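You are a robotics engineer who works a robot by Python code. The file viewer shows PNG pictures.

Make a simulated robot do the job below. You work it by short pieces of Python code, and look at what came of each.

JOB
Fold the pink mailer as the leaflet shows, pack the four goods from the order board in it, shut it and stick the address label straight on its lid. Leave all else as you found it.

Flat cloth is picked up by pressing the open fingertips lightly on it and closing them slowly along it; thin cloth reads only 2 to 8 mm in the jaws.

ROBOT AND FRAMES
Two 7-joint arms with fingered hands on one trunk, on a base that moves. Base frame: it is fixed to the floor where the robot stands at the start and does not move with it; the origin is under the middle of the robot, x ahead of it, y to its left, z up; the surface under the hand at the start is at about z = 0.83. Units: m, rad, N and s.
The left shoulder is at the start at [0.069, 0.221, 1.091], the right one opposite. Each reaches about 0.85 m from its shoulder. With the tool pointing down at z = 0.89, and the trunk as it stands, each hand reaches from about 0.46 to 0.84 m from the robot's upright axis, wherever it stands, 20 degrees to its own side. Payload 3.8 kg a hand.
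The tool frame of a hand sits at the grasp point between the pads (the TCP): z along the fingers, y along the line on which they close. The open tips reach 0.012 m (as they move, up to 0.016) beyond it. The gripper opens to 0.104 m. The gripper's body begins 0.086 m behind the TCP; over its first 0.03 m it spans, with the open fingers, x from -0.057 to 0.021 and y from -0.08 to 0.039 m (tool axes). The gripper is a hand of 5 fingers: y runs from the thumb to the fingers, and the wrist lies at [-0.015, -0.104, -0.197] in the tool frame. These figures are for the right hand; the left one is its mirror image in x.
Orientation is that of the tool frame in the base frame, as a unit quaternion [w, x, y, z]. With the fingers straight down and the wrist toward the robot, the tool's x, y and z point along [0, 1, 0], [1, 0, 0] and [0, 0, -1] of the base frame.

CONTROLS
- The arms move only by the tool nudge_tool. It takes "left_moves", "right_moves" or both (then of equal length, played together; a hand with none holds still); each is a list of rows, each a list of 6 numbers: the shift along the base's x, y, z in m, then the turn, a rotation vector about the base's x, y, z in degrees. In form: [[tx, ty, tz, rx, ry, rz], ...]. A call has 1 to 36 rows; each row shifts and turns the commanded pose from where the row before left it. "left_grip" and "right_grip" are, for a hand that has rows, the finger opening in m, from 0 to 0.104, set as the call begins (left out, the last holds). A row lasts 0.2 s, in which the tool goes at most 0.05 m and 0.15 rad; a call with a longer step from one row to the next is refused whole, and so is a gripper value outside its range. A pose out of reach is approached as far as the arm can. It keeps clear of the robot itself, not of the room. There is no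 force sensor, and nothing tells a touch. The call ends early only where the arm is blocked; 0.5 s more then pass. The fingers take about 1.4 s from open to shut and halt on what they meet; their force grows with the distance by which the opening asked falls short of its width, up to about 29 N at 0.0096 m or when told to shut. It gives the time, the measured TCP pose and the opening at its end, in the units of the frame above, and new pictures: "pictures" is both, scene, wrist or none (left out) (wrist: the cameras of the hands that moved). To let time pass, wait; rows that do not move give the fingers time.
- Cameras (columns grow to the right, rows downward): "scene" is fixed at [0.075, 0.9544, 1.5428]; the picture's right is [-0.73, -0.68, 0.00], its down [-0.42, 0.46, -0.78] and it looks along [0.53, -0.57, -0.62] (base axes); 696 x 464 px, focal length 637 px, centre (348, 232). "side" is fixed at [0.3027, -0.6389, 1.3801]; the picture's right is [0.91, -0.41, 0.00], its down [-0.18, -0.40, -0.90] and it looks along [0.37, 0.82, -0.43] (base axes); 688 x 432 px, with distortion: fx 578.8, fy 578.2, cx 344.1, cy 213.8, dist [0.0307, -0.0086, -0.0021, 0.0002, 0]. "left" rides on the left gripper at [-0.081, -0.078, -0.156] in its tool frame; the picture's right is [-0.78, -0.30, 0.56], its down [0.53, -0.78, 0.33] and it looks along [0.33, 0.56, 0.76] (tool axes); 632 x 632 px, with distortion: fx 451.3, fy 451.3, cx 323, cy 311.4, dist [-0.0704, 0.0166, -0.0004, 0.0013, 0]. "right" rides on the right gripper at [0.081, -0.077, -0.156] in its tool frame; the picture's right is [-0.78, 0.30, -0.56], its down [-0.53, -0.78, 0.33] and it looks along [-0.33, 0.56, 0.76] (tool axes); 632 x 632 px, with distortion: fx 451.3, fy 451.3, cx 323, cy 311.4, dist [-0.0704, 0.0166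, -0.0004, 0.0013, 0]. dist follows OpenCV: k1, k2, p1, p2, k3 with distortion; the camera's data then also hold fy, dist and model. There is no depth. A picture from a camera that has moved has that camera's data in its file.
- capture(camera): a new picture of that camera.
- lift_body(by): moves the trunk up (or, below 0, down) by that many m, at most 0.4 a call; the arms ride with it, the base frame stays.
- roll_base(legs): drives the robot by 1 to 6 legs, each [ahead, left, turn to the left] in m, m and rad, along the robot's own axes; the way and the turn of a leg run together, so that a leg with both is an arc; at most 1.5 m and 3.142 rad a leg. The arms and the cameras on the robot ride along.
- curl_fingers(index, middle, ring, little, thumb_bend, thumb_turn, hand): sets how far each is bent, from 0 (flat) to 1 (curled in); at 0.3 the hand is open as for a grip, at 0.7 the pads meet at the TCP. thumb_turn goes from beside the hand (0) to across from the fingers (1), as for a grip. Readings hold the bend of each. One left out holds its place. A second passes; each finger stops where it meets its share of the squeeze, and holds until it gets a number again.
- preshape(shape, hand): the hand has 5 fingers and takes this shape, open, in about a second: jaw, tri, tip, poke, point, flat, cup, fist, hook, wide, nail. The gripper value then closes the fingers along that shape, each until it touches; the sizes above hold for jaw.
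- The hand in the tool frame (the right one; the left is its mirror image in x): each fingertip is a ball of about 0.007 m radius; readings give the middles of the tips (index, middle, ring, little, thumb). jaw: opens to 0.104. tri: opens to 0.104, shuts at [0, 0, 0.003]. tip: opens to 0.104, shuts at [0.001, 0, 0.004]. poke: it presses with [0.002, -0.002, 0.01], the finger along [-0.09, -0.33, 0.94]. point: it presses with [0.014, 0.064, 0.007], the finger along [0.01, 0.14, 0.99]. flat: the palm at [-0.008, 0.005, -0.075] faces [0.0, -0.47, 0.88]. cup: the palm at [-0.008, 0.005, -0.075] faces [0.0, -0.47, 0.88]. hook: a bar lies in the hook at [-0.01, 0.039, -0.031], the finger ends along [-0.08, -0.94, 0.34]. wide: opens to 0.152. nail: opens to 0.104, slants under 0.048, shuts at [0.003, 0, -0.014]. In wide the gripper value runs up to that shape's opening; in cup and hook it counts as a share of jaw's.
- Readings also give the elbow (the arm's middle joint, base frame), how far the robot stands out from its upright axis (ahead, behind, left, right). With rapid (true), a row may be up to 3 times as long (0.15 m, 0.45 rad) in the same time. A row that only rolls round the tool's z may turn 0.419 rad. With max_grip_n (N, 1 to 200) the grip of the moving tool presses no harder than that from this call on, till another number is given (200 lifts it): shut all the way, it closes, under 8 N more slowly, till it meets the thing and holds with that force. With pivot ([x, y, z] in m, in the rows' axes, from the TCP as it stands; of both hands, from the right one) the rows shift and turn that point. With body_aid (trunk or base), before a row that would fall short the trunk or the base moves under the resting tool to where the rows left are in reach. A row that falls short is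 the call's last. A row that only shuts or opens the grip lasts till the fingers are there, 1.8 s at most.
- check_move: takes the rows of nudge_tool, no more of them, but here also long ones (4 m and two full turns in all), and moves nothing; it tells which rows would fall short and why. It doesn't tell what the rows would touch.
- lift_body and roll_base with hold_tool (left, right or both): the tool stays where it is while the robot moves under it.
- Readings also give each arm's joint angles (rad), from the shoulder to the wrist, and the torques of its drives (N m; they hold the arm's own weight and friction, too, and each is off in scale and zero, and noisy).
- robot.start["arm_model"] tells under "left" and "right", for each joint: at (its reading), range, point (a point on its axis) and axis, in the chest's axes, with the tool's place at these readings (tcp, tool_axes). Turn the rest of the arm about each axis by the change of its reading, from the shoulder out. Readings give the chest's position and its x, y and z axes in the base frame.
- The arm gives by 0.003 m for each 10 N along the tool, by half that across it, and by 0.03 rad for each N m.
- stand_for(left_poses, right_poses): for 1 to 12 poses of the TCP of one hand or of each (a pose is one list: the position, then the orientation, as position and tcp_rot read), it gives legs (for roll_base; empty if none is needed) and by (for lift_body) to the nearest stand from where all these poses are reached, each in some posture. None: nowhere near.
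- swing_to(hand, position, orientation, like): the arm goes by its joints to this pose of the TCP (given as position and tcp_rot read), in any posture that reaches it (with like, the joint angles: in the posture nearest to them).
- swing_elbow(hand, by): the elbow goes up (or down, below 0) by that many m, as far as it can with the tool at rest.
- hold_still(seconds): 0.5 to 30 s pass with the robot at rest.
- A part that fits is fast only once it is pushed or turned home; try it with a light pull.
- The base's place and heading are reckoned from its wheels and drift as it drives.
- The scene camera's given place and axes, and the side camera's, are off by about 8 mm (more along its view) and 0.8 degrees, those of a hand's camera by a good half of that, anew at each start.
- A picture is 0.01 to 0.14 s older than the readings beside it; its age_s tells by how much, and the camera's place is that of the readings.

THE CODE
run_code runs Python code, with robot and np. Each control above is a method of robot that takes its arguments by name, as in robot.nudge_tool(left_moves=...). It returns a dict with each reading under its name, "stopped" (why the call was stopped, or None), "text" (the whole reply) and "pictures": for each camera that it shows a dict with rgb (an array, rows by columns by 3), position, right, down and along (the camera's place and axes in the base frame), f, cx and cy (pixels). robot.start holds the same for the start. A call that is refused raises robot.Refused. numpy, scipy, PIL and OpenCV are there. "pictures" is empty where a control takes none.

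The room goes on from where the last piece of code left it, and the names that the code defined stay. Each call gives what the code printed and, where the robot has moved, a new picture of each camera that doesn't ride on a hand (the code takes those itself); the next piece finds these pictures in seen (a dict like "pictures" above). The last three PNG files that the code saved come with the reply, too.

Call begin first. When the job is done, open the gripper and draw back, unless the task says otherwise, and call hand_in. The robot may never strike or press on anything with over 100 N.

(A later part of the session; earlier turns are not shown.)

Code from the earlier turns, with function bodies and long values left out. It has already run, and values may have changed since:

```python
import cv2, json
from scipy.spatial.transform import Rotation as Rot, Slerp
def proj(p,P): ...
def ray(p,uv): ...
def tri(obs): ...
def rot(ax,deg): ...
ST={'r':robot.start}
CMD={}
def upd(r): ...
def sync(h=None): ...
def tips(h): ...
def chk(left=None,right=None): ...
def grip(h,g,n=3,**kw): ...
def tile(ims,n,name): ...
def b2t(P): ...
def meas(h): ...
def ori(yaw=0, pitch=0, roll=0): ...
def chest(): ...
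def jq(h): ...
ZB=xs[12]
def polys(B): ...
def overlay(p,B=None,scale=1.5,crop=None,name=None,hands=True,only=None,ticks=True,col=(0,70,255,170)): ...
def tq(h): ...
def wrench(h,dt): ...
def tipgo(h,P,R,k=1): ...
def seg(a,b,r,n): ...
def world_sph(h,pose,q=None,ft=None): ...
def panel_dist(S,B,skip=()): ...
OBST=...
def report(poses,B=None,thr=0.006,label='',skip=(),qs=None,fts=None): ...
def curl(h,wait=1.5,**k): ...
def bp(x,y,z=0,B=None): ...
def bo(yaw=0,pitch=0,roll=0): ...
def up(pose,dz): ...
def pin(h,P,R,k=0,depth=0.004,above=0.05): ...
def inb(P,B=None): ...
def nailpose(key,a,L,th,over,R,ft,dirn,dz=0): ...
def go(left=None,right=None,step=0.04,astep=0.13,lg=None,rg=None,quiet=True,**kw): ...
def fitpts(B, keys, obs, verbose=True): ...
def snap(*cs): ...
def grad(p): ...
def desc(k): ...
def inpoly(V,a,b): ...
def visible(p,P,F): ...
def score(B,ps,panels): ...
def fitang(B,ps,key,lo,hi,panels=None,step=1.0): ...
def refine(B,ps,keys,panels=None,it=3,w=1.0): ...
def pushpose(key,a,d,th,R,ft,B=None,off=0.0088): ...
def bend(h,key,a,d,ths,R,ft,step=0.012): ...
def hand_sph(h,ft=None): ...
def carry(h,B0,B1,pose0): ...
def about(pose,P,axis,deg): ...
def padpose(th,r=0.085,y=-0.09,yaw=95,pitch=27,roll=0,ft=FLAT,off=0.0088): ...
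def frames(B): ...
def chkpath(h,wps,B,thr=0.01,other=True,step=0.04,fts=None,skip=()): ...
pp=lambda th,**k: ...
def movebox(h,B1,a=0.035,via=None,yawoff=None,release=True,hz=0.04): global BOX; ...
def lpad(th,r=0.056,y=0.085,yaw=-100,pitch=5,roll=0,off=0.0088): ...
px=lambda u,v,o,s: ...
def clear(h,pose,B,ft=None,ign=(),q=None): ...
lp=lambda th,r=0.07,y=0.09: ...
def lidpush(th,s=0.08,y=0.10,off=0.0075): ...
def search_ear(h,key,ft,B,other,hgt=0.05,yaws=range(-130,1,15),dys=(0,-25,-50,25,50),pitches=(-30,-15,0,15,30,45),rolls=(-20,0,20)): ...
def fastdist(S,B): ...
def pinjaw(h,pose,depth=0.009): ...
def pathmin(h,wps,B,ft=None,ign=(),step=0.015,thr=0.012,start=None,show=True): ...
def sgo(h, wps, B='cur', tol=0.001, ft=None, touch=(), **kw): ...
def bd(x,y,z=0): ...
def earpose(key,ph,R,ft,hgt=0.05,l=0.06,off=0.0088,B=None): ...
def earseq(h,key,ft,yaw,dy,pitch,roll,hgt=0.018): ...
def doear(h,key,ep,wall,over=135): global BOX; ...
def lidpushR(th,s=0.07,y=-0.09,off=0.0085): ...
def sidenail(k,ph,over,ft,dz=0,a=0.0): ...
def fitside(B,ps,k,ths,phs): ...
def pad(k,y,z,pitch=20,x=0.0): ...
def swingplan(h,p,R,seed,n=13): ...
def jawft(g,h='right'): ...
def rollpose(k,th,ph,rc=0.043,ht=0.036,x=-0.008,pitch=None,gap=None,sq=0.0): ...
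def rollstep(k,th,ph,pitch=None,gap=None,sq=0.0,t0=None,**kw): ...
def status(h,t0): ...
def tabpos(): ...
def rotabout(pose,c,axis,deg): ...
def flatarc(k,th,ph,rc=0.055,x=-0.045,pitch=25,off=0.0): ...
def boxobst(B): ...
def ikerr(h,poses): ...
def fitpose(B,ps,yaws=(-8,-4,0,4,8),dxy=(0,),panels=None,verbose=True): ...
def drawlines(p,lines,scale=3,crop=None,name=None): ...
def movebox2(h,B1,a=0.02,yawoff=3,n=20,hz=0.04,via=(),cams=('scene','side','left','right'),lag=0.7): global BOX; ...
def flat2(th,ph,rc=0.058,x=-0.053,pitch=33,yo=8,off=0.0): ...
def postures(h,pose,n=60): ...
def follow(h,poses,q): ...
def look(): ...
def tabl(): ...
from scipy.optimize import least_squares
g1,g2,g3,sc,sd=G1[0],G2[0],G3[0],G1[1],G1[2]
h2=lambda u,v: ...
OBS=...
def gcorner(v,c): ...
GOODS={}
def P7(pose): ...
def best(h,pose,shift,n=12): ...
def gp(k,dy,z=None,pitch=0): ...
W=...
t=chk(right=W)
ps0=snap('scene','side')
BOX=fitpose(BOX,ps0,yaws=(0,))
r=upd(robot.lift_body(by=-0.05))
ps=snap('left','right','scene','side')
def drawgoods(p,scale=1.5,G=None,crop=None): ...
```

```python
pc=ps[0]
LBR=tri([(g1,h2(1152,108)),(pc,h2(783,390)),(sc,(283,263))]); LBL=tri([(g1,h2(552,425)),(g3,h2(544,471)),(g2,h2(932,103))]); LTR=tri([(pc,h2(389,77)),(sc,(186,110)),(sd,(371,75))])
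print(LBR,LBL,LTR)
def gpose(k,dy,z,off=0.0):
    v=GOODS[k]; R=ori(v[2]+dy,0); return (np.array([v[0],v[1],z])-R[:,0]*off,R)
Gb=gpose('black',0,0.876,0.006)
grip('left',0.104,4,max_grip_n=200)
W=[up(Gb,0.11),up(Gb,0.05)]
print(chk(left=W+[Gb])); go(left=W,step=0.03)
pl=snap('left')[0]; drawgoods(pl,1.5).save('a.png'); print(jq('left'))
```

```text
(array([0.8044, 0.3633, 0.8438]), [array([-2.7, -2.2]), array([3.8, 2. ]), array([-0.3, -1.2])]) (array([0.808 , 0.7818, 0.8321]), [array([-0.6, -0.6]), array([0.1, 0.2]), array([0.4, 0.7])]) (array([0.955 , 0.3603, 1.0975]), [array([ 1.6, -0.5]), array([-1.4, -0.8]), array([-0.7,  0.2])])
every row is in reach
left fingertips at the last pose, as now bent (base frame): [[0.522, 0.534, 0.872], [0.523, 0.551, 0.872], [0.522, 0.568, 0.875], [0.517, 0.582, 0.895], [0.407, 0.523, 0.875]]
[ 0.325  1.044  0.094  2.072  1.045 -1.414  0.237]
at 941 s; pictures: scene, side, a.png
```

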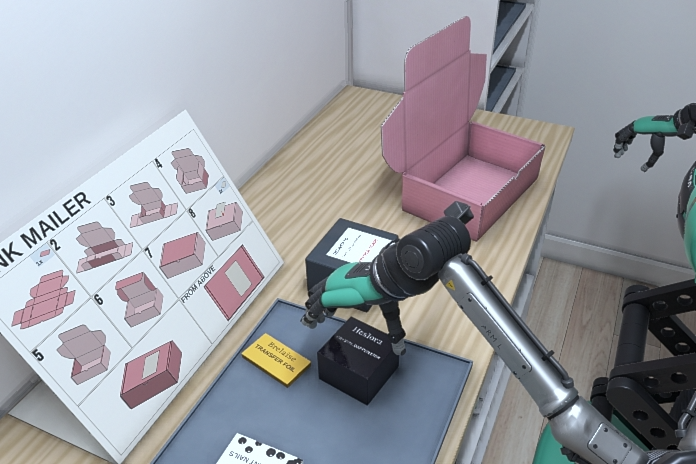

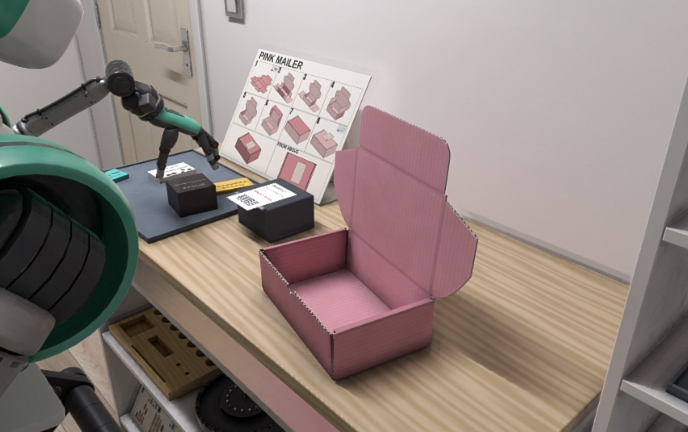

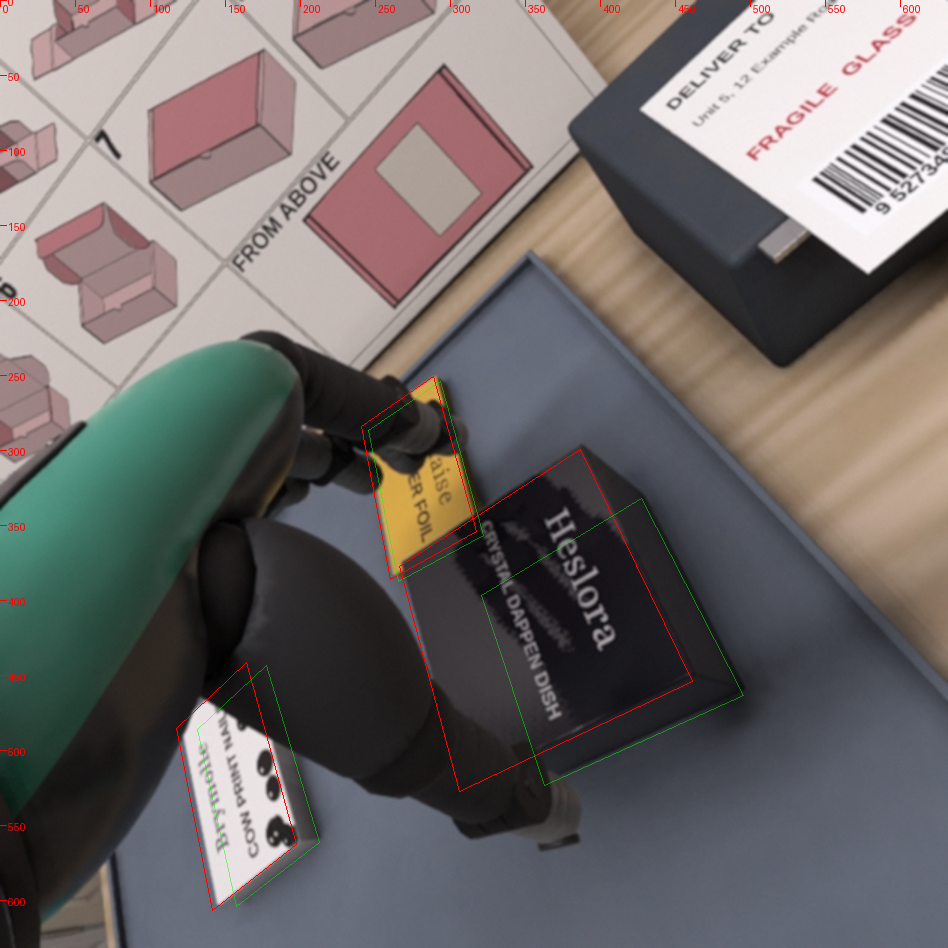

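```python
PLEAF=pl
OBST['leaflet']=([0.80,0.355,0.83],[1.0,0.79,0.92]); OBST['leaflet2']=([0.85,0.355,0.92],[1.0,0.79,1.0]); OBST['leaflet3']=([0.895,0.355,1.0],[1.0,0.79,1.11])
def nrm(p,uvs):
    v=ray(p,np.array(uvs)/1.5-0.17); M=np.array([p['right'],p['down'],p['along']]); c=v@M.T; return (c[:,:2]/c[:,2:]).astype(np.float32)
Hm=cv2.getPerspectiveTransform(nrm(pl,[(306,217),(444,65),(532,168),(396,308)]),np.float32([[-.1275,.081],[.1275,.081],[.1275,-.081],[-.1275,-.081]]))
print(cv2.perspectiveTransform(nrm(pl,[(375,169),(417,123),(482,193),(440,236)])[None],Hm)[0])
go(left=[Gb],step=0.012); t=tq('left')
grip('left',0.0,6,max_grip_n=12); print(ST['r']['left_finger_gap'])
go(left=[up(Gb,0.02)],step=0.006); go(left=[up(Gb,0.15)],step=0.025); print(ST['r']['left_finger_gap'])
ps=snap('left','scene'); overlay(ps[0],None,1.2,name='a.png')
```

```text
[[-0.0207  0.058 ]
 [ 0.0566  0.0582]
 [ 0.0591 -0.0579]
 [-0.0183 -0.0574]]
0.087
0.0852
at 949 s; pictures: scene, side, a.png
```

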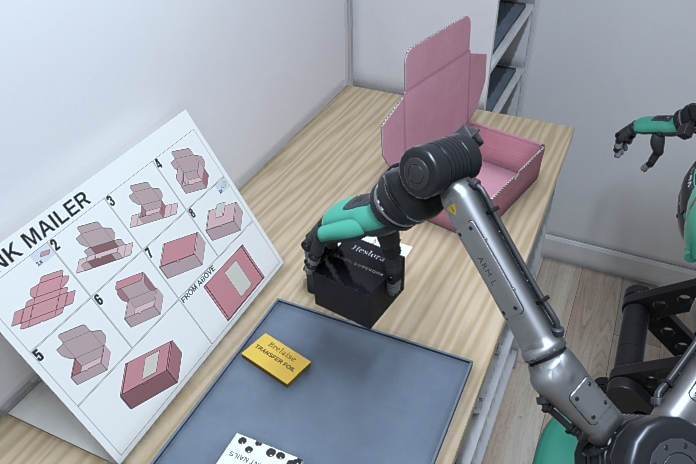

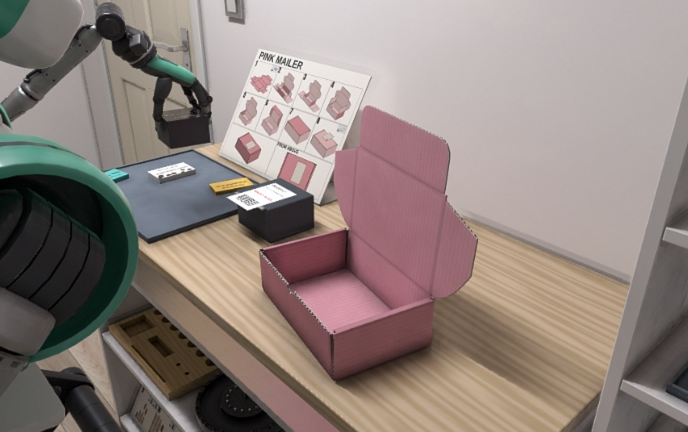

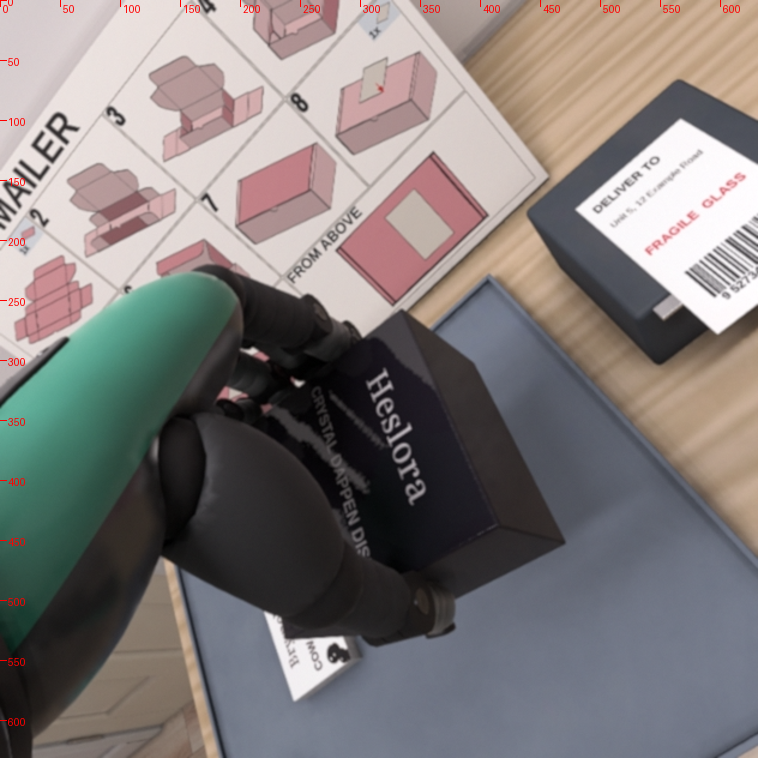

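```python
def fitheld(k,obs,pose):
    v=GOODS[k]; dims=np.array([v[3],v[4],v[6]])
    def P(x,c): return x[:3]+Rot.from_euler('xyz',x[3:],degrees=True).as_matrix()@(np.array([c[0]/2,c[1]/2,c[2]-0.5])*dims)
    x0=np.r_[pose[0],0,0,v[2]]
    r=least_squares(lambda x:np.concatenate([proj(p,P(x,c)[None])[0]-uv for p,uv,c in obs]),x0,x_scale=[.01]*3+[5]*3)
    print(np.round(r.x,4),'rms %.2f'%np.sqrt(np.mean(r.fun**2))); Ro=Rot.from_euler('xyz',r.x[3:],degrees=True).as_matrix()
    return pose[1].T@(r.x[:3]-pose[0]),pose[1].T@Ro
h12=lambda u,v:(u/1.2-0.08,v/1.2-0.08)
held=fitheld('black',[(ps[0],h12(402,310),(1,-1,1)),(ps[0],h12(497,526),(-1,-1,1)),(ps[0],h12(566,543),(-1,-1,0)),(ps[0],h12(471,360),(1,-1,0)),(ps[1],(369,329),(-1,1,0)),(ps[1],(316,303),(1,1,0)),(ps[1],(404,289),(-1,-1,0))],meas('left'))
print(meas('left')[0],held)
```

```text
[ 0.588   0.5274  1.0207 -2.1075  0.1438 -8.8942] rms 1.09
[0.5889 0.5247 1.0261] (array([ 0.0025, -0.0013,  0.0054]), array([[ 0.0117,  0.9992,  0.0374],
       [ 0.9999, -0.0115, -0.0064],
       [-0.0059,  0.0375, -0.9993]]))
at 949 s; pictures: none, as the robot has not moved
```

```python
def placepose(held,c,yaw):
    Ro=rot('z',yaw); R=Ro@held[1].T; return (np.array(c)-R@held[0],R)
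Pb=placepose(held,bp(0.002,0.052,0.027),BOX['yaw'])
ft=(tips('left')-meas('left')[0])@meas('left')[1]
W=[(np.array([0.54,0.3,1.03]),Pb[1]),up(Pb,0.13)]
print(chk(left=W+[Pb])); pathmin('left',W+[Pb],BOX,ft,thr=0.02)
sgo('left',W,ft=ft,step=0.025)
ps=snap('left','scene','side'); Bl=fitpose(BOX,ps[:1],yaws=(0,)); Bf=fitpose(BOX,ps[1:],yaws=(0,))
tile([overlay(p,BOX,1.0) for p in ps[:1]],1,'a.png')
```

```text
every row is in reach
left fingertips at the last pose, as now bent (base frame): [[0.656, 0.106, 0.862], [0.651, 0.122, 0.863], [0.65, 0.138, 0.867], [0.65, 0.153, 0.883], [0.559, 0.104, 0.864]]
left 41 steps; {'lid': '16 middle @40', 'back': '14 middle @40', 'pl': '20 little @40', 'il': '20 little @40'}
pose 0.5749 0.0301 -12.56 [np.float64(10.8)]
pose 0.5739 0.0281 -12.56 [np.float64(43.2)]
at 954 s; pictures: scene, side, a.png
```

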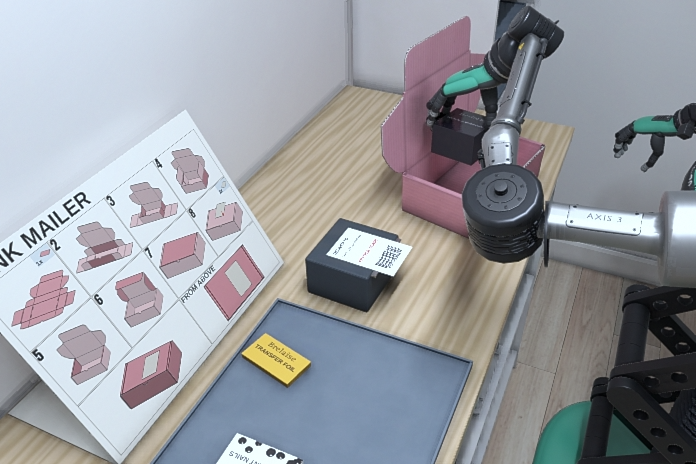

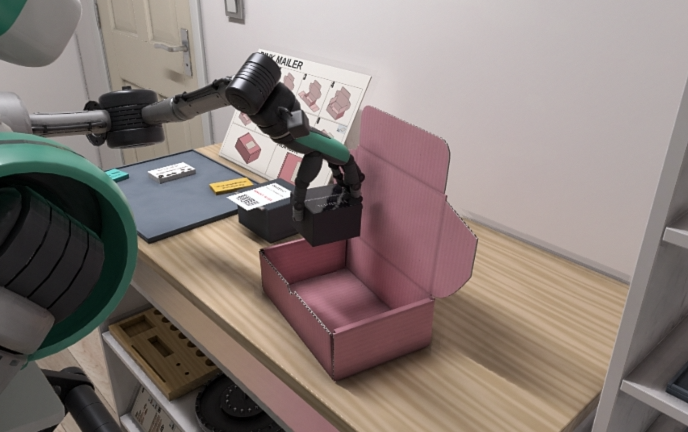

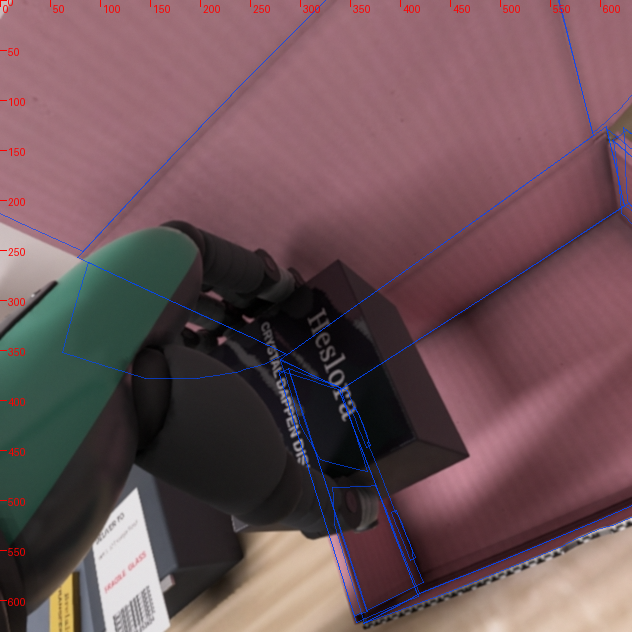

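```python
def touchdown(h,pose,z0=0.008,z1=-0.008,st=0.002,F=3.0,quiet=False):
    go(**{h:[up(pose,z0)]},step=0.015); t=np.mean([tq(h)],0); out=[]
    z=z0
    while z>z1+1e-6:
        z-=st; go(**{h:[up(pose,z)]}); f=wrench(h,tq(h)-t); out.append((round(z*1000),round(float(f[2]),1),round((meas(h)[0][2]-CMD[h][0][2])*1000,1)))
        if f[2]>F: break
    if not quiet: print(out)
    return z
z=touchdown('left',Pb)
grip('left',0.096,4,max_grip_n=200)
go(left=[up(Pb,0.04)],step=0.01); go(left=[up(Pb,0.14)],step=0.025)
ps=snap('left','scene','side'); overlay(ps[0],BOX,1.0,name='a.png')
```

```text
[(6, 2.2, np.float64(1.7)), (4, 4.0, np.float64(0.7))]
at 961 s; pictures: scene, side, a.png
```

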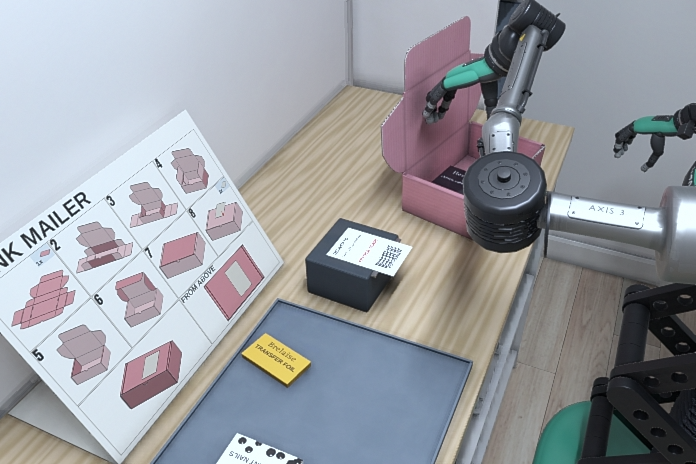

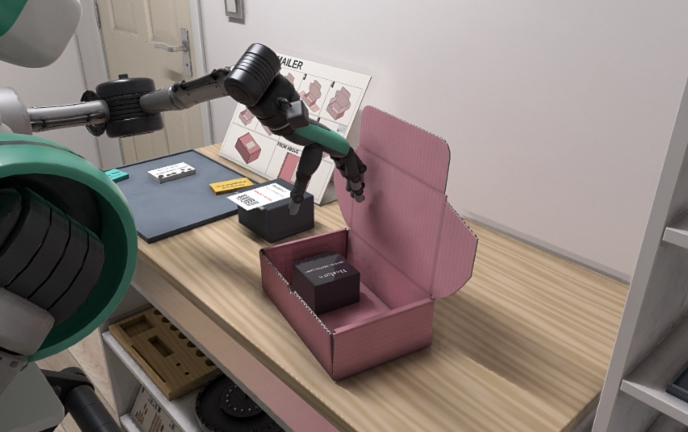

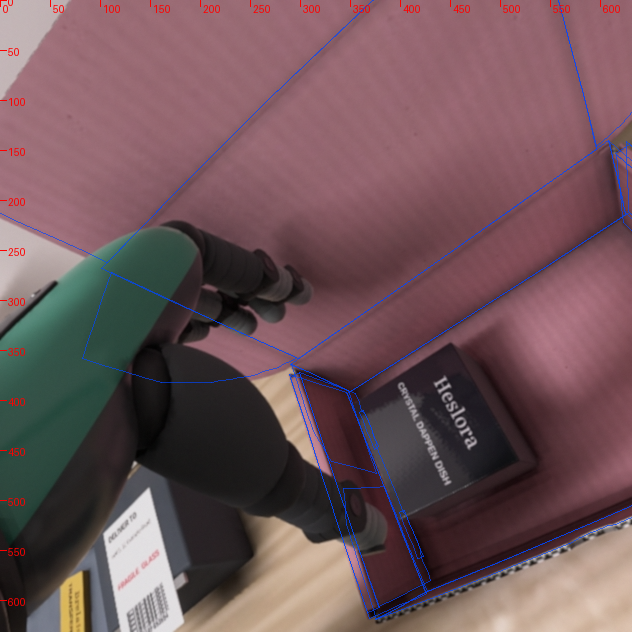

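```python
Gw=gpose('white',90,0.853,0.006)
W=[(np.array([0.53,0.3,1.03]),ori(10,0)),(np.array([0.6,0.6,1.0]),ori(55,0)),up(Gw,0.06)]
t=chk(left=W+[Gw]); print(t); ftw=jawft(0.082,'left'); pathmin('left',W+[Gw],BOX,ftw,thr=0.04)
assert 'every' in t
sgo('left',W,ft=ftw,lg=0.082)
pl=snap('left')[0]; drawgoods(pl,1.5,{k:GOODS[k] for k in('white','teal','yellow')}).save('a.png'); print(jq('left'))
```

```text
every row is in reach
left fingertips at the last pose, as now bent (base frame): [[0.447, 0.79, 0.849], [0.43, 0.784, 0.849], [0.415, 0.779, 0.852], [0.401, 0.774, 0.871], [0.478, 0.683, 0.85]]
left 52 steps; {'lid': '29 middle @0', 'tuck': '35 middle @0', 'table': '8 middletip @51'}
[ 1.541  1.126 -1.34   1.339  0.848 -1.724  1.728]
at 965 s; pictures: scene, side, a.png
```

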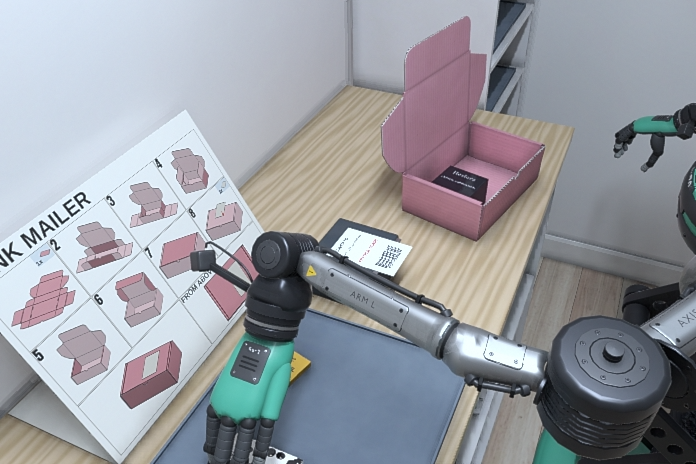

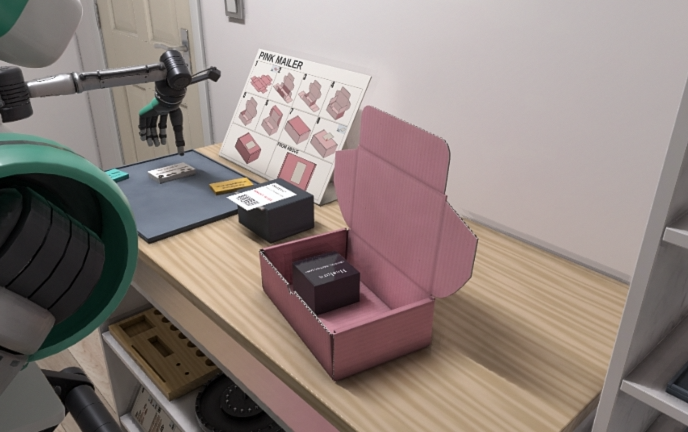

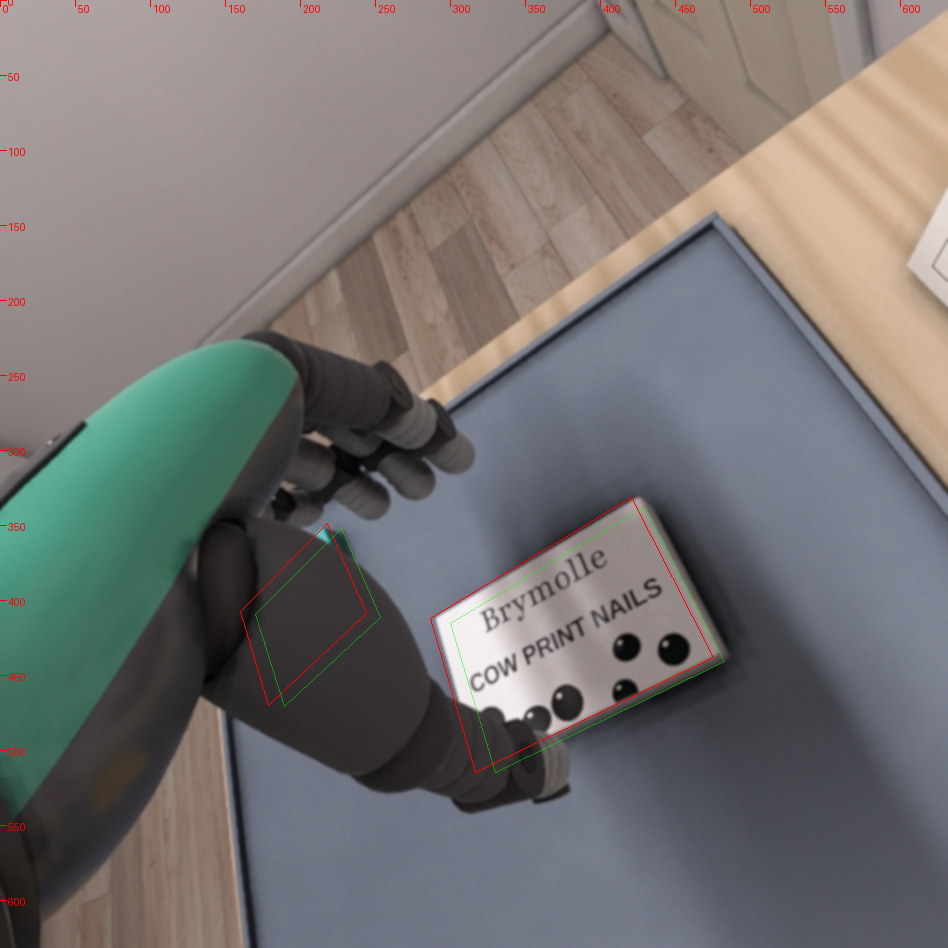

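```python
z=touchdown('left',Gw,z0=0.008,z1=-0.010,st=0.0015,F=5)
print(tips('left')[:,2]-0.007, meas('left')[0])
```

```text
left at [0.6443 0.7195 0.8494] err mm [0.5 1.7 4.9] rot err [ 0.1 -0.1  0.2] gap 0.084
[(7, 0.6, np.float64(-1.3)), (5, -0.5, np.float64(0.1)), (4, -0.8, np.float64(0.4)), (2, 0.1, np.float64(0.1)), (1, -0.6, np.float64(0.6)), (-1, -1.7, np.float64(-1.4)), (-2, -1.1, np.float64(0.1)), (-4, 0.8, np.float64(1.2)), (-6, 3.0, np.float64(2.1)), (-7, 4.2, np.float64(3.2)), (-8, 5.3, np.float64(4.9))]
[0.8369 0.8386 0.8412 0.857  0.8385] [0.6443 0.7195 0.8494]
at 972 s; pictures: scene, side
```

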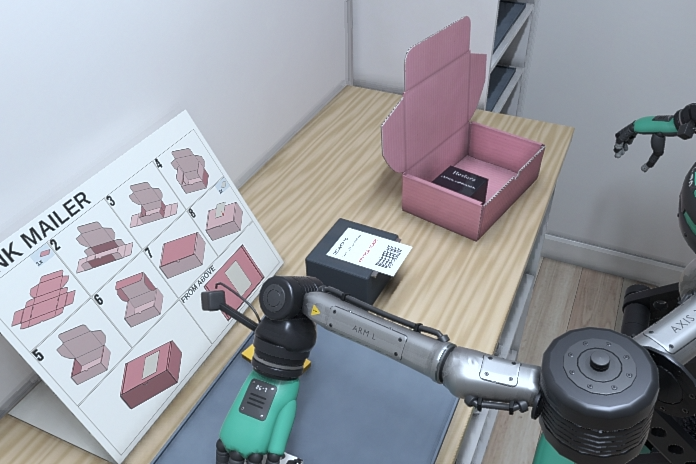

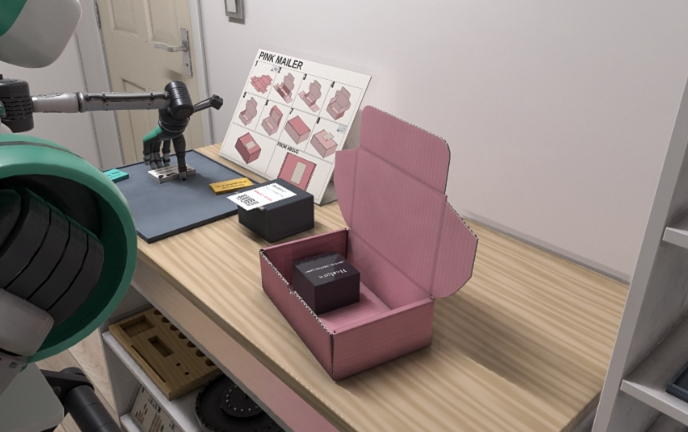

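```python
ZT=0.8385
for k in GOODS:
    v=GOODS[k]; v[6]=v[5]+v[6]-ZT; v[5]=ZT
print({k:round(v[6],4) for k,v in GOODS.items()})
Gw=up(Gw,-0.001)
go(left=[Gw]); grip('left',0.0,6,max_grip_n=12); print(ST['r']['left_finger_gap'])
go(left=[up(Gw,0.02)],step=0.006); go(left=[up(Gw,0.13)],step=0.025); print(ST['r']['left_finger_gap'])
ps=snap('left','scene'); overlay(ps[0],None,1.5,name='a.png')
```

```text
{'white': np.float64(0.0173), 'teal': np.float64(0.0103), 'yellow': np.float64(0.0147), 'black': np.float64(0.0611)}
0.0533
0.053
at 978 s; pictures: scene, side, a.png
```

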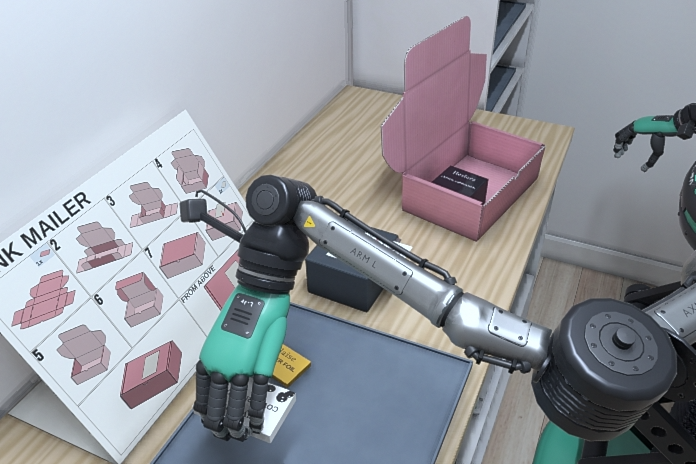

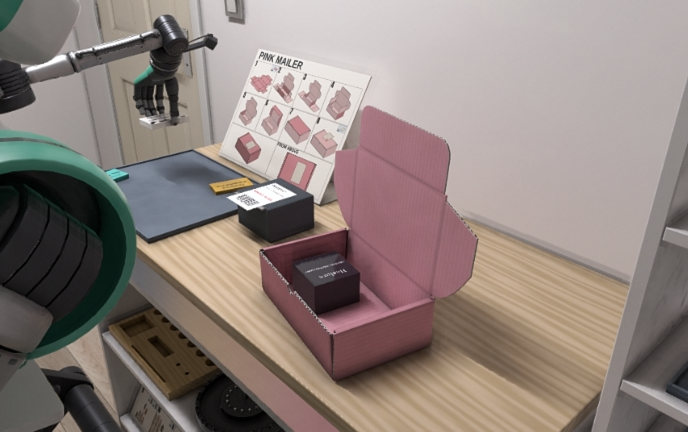

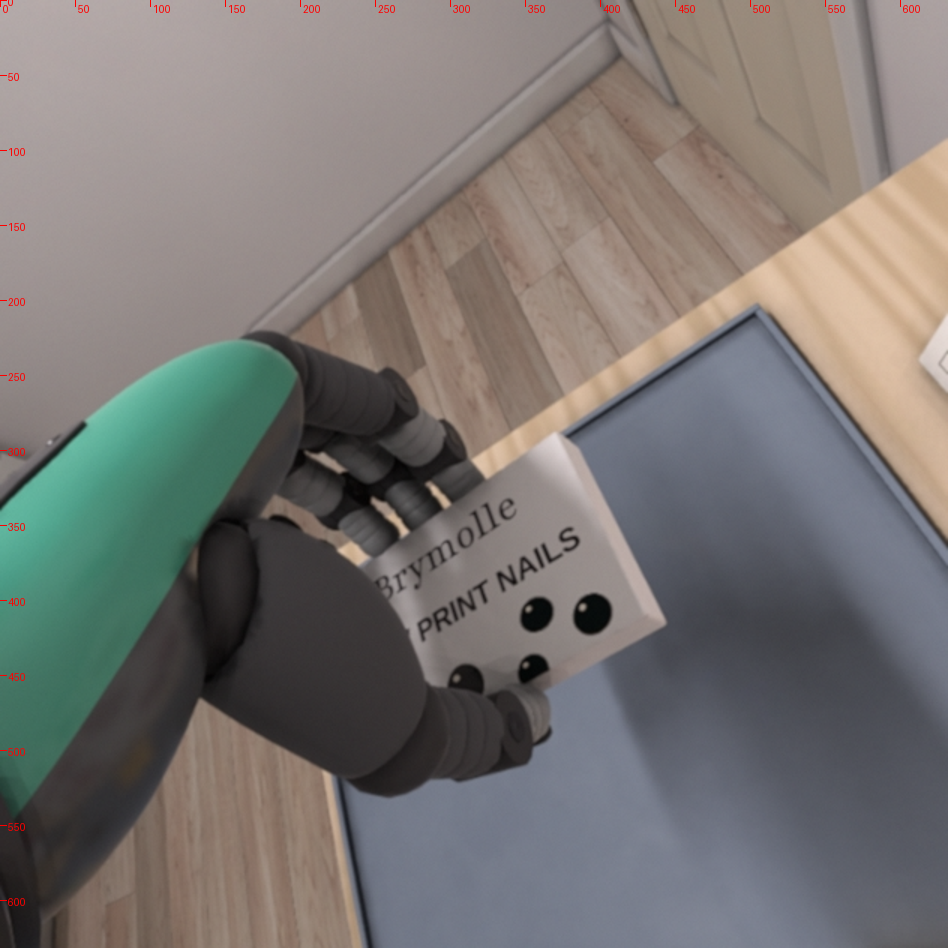

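```python
h15=lambda u,v:(u/1.5-0.17,v/1.5-0.17)
def fitheld2(k,obs,pose,G0):
    v=GOODS[k]; dims=np.array([v[3],v[4],v[6]])
    c0=np.array([v[0],v[1],v[5]+v[6]/2])+(pose[0]-G0[0]); x0=np.r_[c0,0,0,v[2]]
    def P(x,c): return x[:3]+Rot.from_euler('xyz',x[3:],degrees=True).as_matrix()@(np.array([c[0]/2,c[1]/2,c[2]-0.5])*dims)
    r=least_squares(lambda x:np.r_[np.concatenate([proj(p,P(x,c)[None])[0]-uv for p,uv,c in obs]),(x-x0)/np.array([.003,.003,.002,3,3,5])],x0,x_scale=[.01]*3+[5]*3)
    print(np.round(r.x-x0,4),'rms %.2f'%np.sqrt(np.mean(r.fun**2))); Ro=Rot.from_euler('xyz',r.x[3:],degrees=True).as_matrix()
    return pose[1].T@(r.x[:3]-pose[0]),pose[1].T@Ro
held=fitheld2('white',[(ps[0],h15(555,432),(1,1,1)),(ps[0],h15(578,448),(1,1,0)),(ps[0],h15(643,622),(1,-1,1)),(ps[0],h15(667,622),(1,-1,0))],meas('left'),Gw)
Pw=placepose(held,bp(0.012,-0.047,0.0087),BOX['yaw']-90)
ft=(tips('left')-meas('left')[0])@meas('left')[1]
W=[(np.array([0.58,0.55,1.03]),ori(45,0)),(np.array([0.53,0.3,1.03]),ori(5,0)),up(Pw,0.15)]
t=chk(left=W+[Pw]); print(t); pathmin('left',W+[Pw],BOX,ft,thr=0.02); print(inb(Pw[0]))
assert 'every' in t
sgo('left',W,ft=ft,step=0.03)
ps=snap('left','scene','side'); BOX=fitpose(BOX,ps,yaws=(0,))
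GB={'black':np.r_[bp(0.002,0.052,0)[:2],BOX['yaw'],0.079,0.079,ZB,0.061]}
drawgoods(ps[0],1.5,GB).save('a.png')
```

```text
[-0.004   0.0035 -0.0054  2.8093 -0.3092 -0.2946] rms 1.48
every row is in reach
left fingertips at the last pose, as now bent (base frame): [[0.656, 0.0, 0.848], [0.655, 0.017, 0.848], [0.653, 0.034, 0.852], [0.649, 0.048, 0.865], [0.586, -0.001, 0.853]]
left 63 steps; {'lid': '14 middle @60', 'back': '11 middle @62', 'base': '6 middletip @62', 'table': '8 middletip @62'}
[ 0.009 -0.057  0.019]
pose 0.5735 0.0278 -12.86 [np.float64(64.6)]
at 984 s; pictures: scene, side, a.png
```

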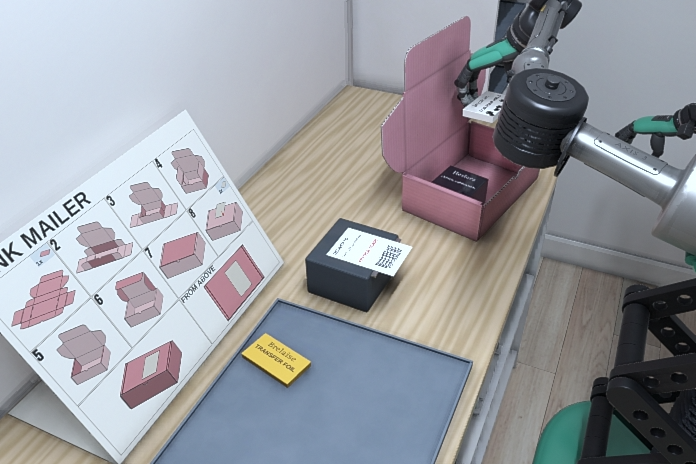

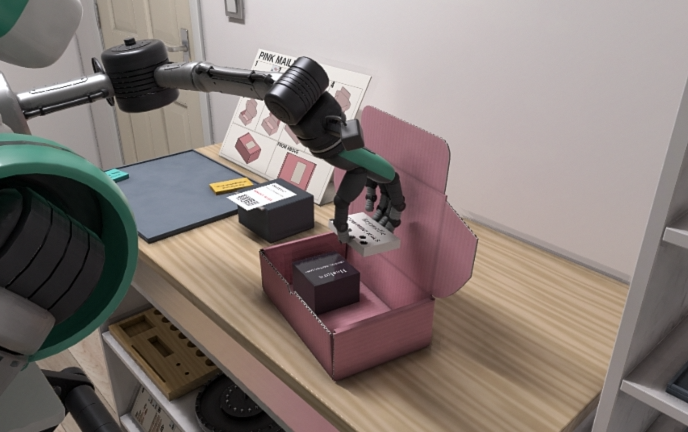

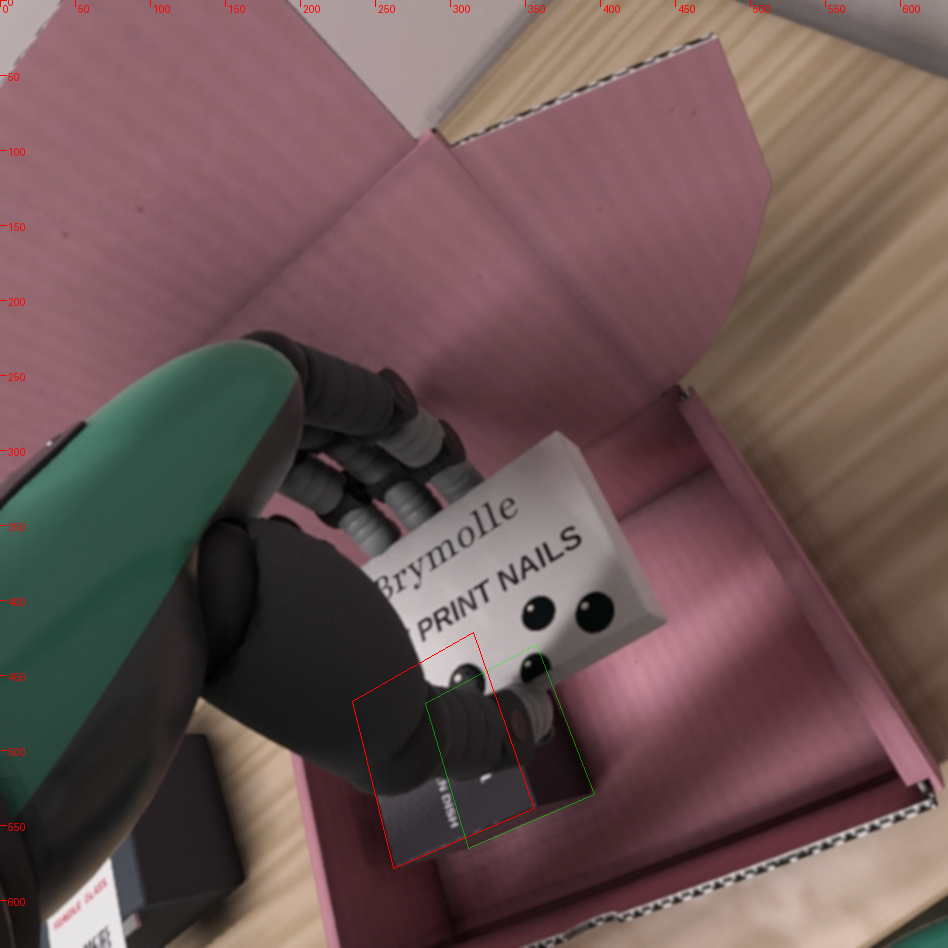

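```python
go(left=[up(Pw,0.03)],step=0.02)
z=touchdown('left',Pw,z0=0.004,z1=-0.012,st=0.002,F=3.5)
go(left=[up(Pw,z+0.002)])
grip('left',0.072,4,max_grip_n=200)
go(left=[up(Pw,0.03)],step=0.01); go(left=[up(Pw,0.15)],step=0.025)
ps=snap('left','scene','side')
GB['white']=np.r_[bp(0.012,-0.047,0)[:2],BOX['yaw']-90,0.0933,0.061,ZB,0.0173]
drawgoods(ps[0],1.5,GB).save('a.png')
```

```text
left at [ 0.5715 -0.0276  0.8472] err mm [1.9 2.2 5. ] rot err [-0.1 -0.3 -0. ] gap 0.0525
[(2, -1.0, np.float64(0.9)), (0, 0.5, np.float64(2.1)), (-2, 0.3, np.float64(1.1)), (-4, -0.1, np.float64(0.8)), (-6, -0.4, np.float64(0.4)), (-8, 1.2, np.float64(1.4)), (-10, 2.7, np.float64(3.0)), (-12, 5.4, np.float64(5.0))]
at 996 s; pictures: scene, side, a.png
```

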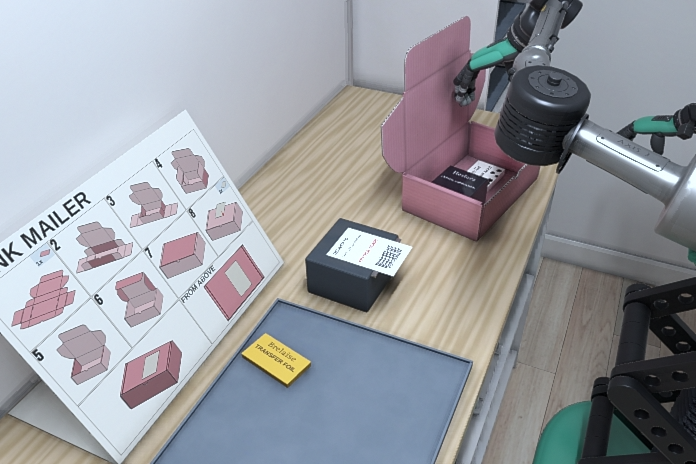

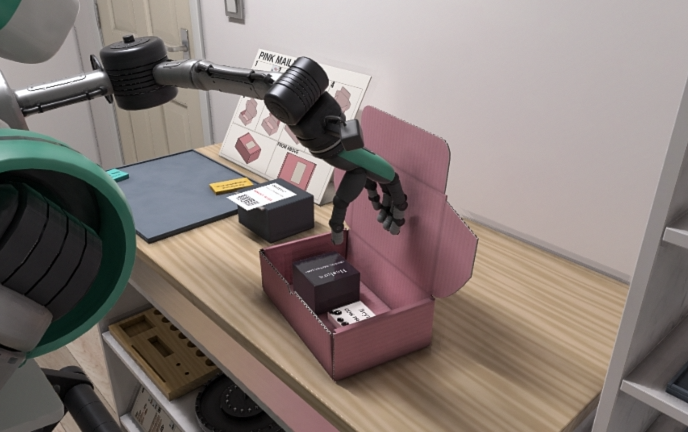

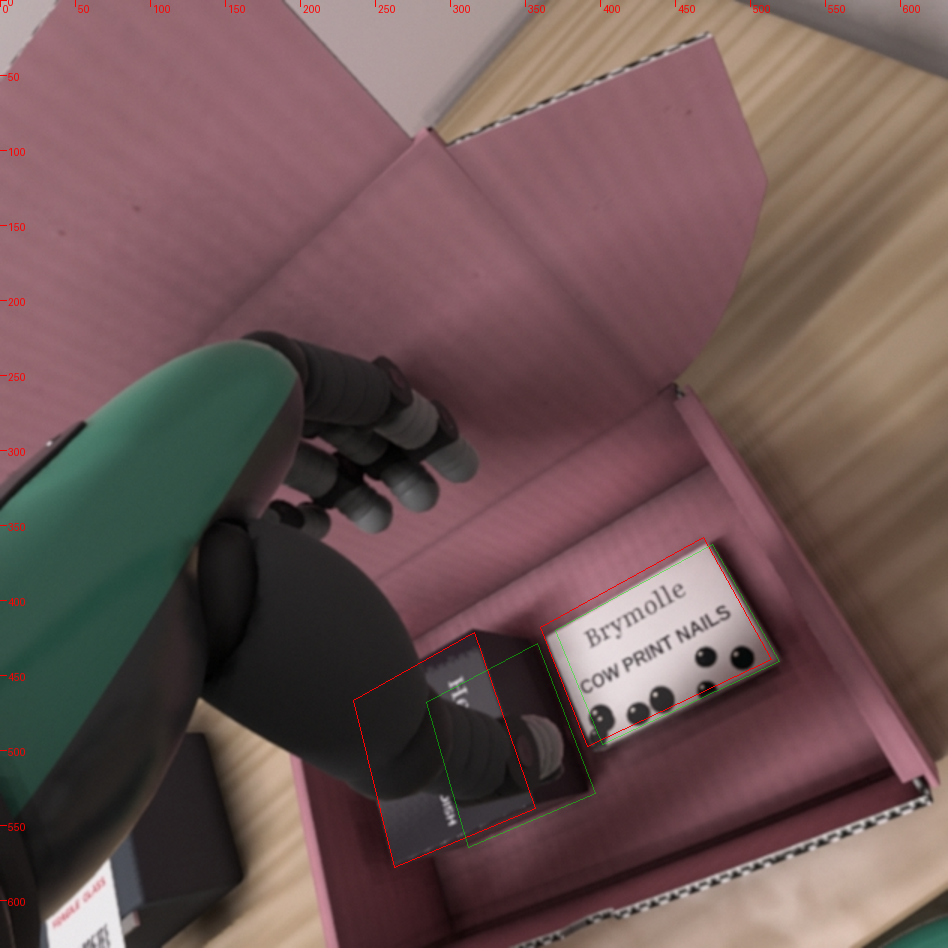

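```python
Gy=gpose('yellow',90,0.852,0.004)
W=[(np.array([0.53,0.3,1.03]),ori(10,0)),(np.array([0.62,0.52,1.0]),ori(55,0)),up(Gy,0.06)]
t=chk(left=W+[Gy]); print(t); ftw=jawft(0.072,'left'); pathmin('left',W+[Gy],BOX,ftw,thr=0.05)
assert 'every' in t
sgo('left',W,ft=ftw)
pl=snap('left')[0]; drawgoods(pl,1.5,{k:GOODS[k] for k in('teal','yellow')}).save('a.png'); print(jq('left'))
```

```text
every row is in reach
left fingertips at the last pose, as now bent (base frame): [[0.573, 0.648, 0.849], [0.556, 0.646, 0.849], [0.54, 0.644, 0.853], [0.524, 0.644, 0.866], [0.573, 0.559, 0.85]]
left 52 steps; {'lid': '22 middle @0', 'tuck': '31 middle @0', 'table': '7 indextip @51'}
[ 1.723  0.841 -1.607  1.358  0.956 -1.702  1.827]
at 1000 s; pictures: scene, side, a.png
```

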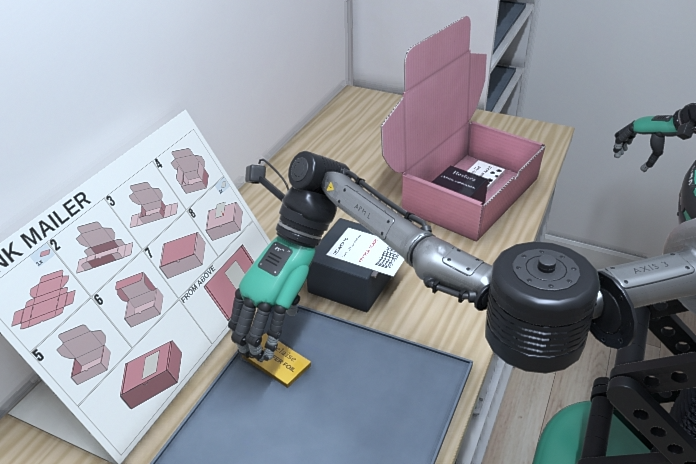

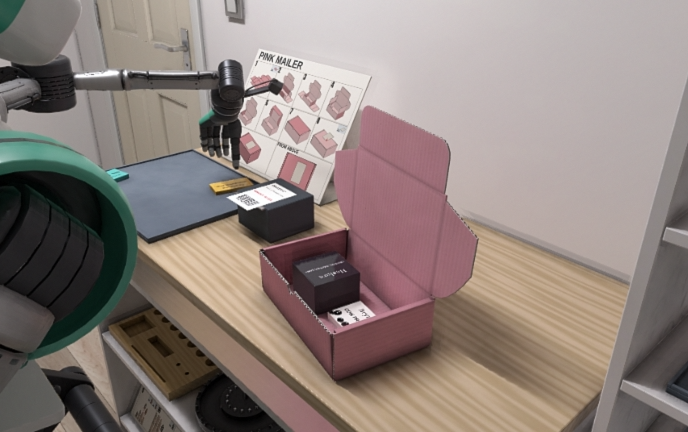

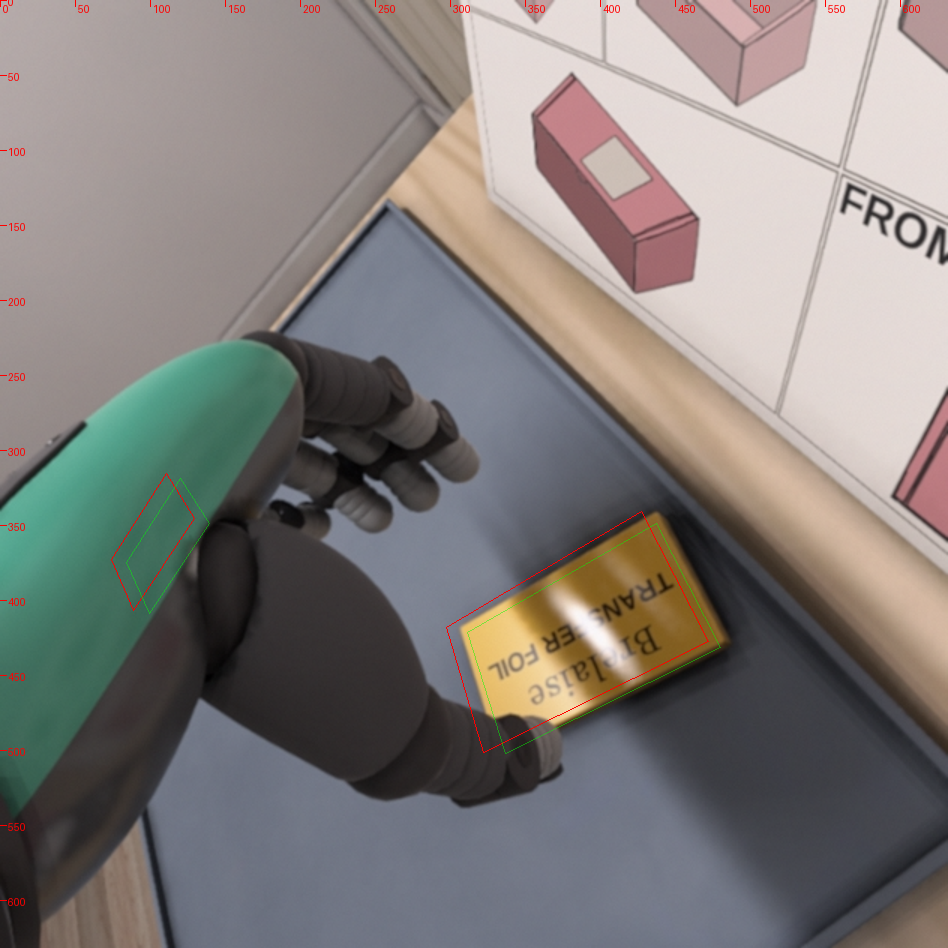

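```python
def refit(k,extra,w=2.0):
    obs=[(p,uv,c,1.0) for p,uv,c in OBS[k]]+[(p,uv,c,w) for p,uv,c in extra]; v0=GOODS[k]
    f=lambda u:np.r_[u[:5],ZT,u[5]]
    r=least_squares(lambda u:np.concatenate([(proj(p,gcorner(f(u),c)[None])[0]-uv)*ww for p,uv,c,ww in obs]),np.r_[v0[:5],v0[6]],x_scale=[.01,.01,5,.01,.01,.01])
    print(k,np.round(f(r.x),4),'rms %.2f'%np.sqrt(np.mean(r.fun**2))); GOODS[k]=f(r.x)
refit('yellow',[(pl,h15(461,627),(-1,1,1)),(pl,h15(654,513),(1,1,1)),(pl,h15(722,644),(1,-1,1)),(pl,h15(730,646),(1,-1,0)),(pl,h15(661,516),(1,1,0))])
drawgoods(pl,3,{k:GOODS[k] for k in('yellow',)},crop=(280,310,520,540)).save('a.png')
```

```text
yellow [  0.7063   0.5575 -13.1854   0.0885   0.051    0.8385   0.0093] rms 1.69
at 1000 s; pictures: a.png
```

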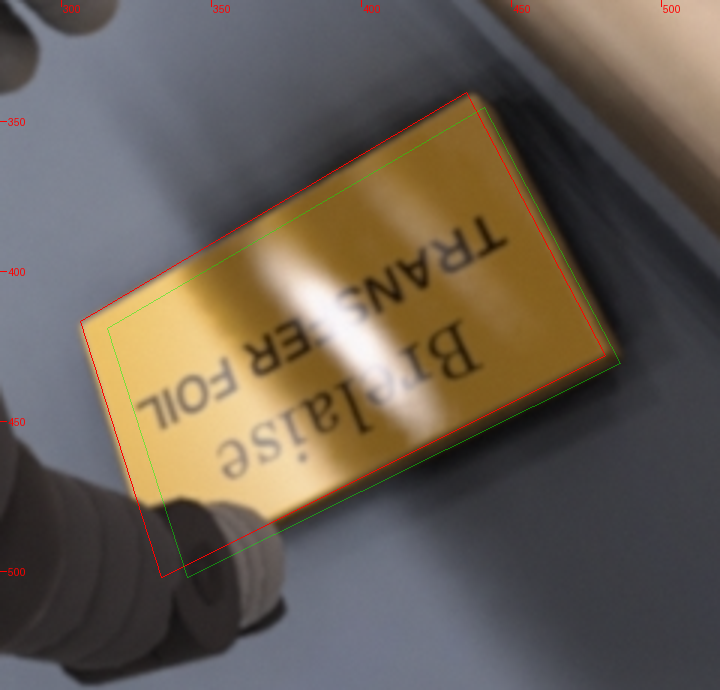

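```python
v=GOODS['yellow']; R=ori(v[2]+90,-1.2); Gy=(np.array([v[0],v[1],0.850])-R[:,0]*0.004,R)
grip('left',0.066,3)
z=touchdown('left',Gy,z0=0.006,z1=-0.008,st=0.0015,F=3)
zc=meas('left')[0][2]; print(zc,tips('left')[:,2]-0.007)
Gy=(np.r_[Gy[0][:2],zc+0.0003],R); go(left=[Gy])
grip('left',0.0,6,max_grip_n=12); print(ST['r']['left_finger_gap'],tips('left')[:,2]-0.007)
go(left=[up(Gy,0.02)],step=0.005); print(ST['r']['left_finger_gap'])
ps=snap('left','scene','side'); overlay(ps[0],None,1.5,name='a.png')
```

```text
left at [0.7118 0.5601 0.8515] err mm [1.5 3.6 4.5] rot err [-0.1 -0.2  0.3] gap 0.0657
[(5, 1.8, np.float64(0.5)), (3, 1.5, np.float64(-0.7)), (2, 0.8, np.float64(0.4)), (0, 2.1, np.float64(1.1)), (-1, 2.9, np.float64(2.2)), (-3, 5.5, np.float64(4.5))]
0.8515000000000003 [0.8389 0.84   0.843  0.856  0.8425]
0.0394 [0.8452 0.844  0.8487 0.861  0.8478]
0.0339
at 1009 s; pictures: scene, side, a.png
```

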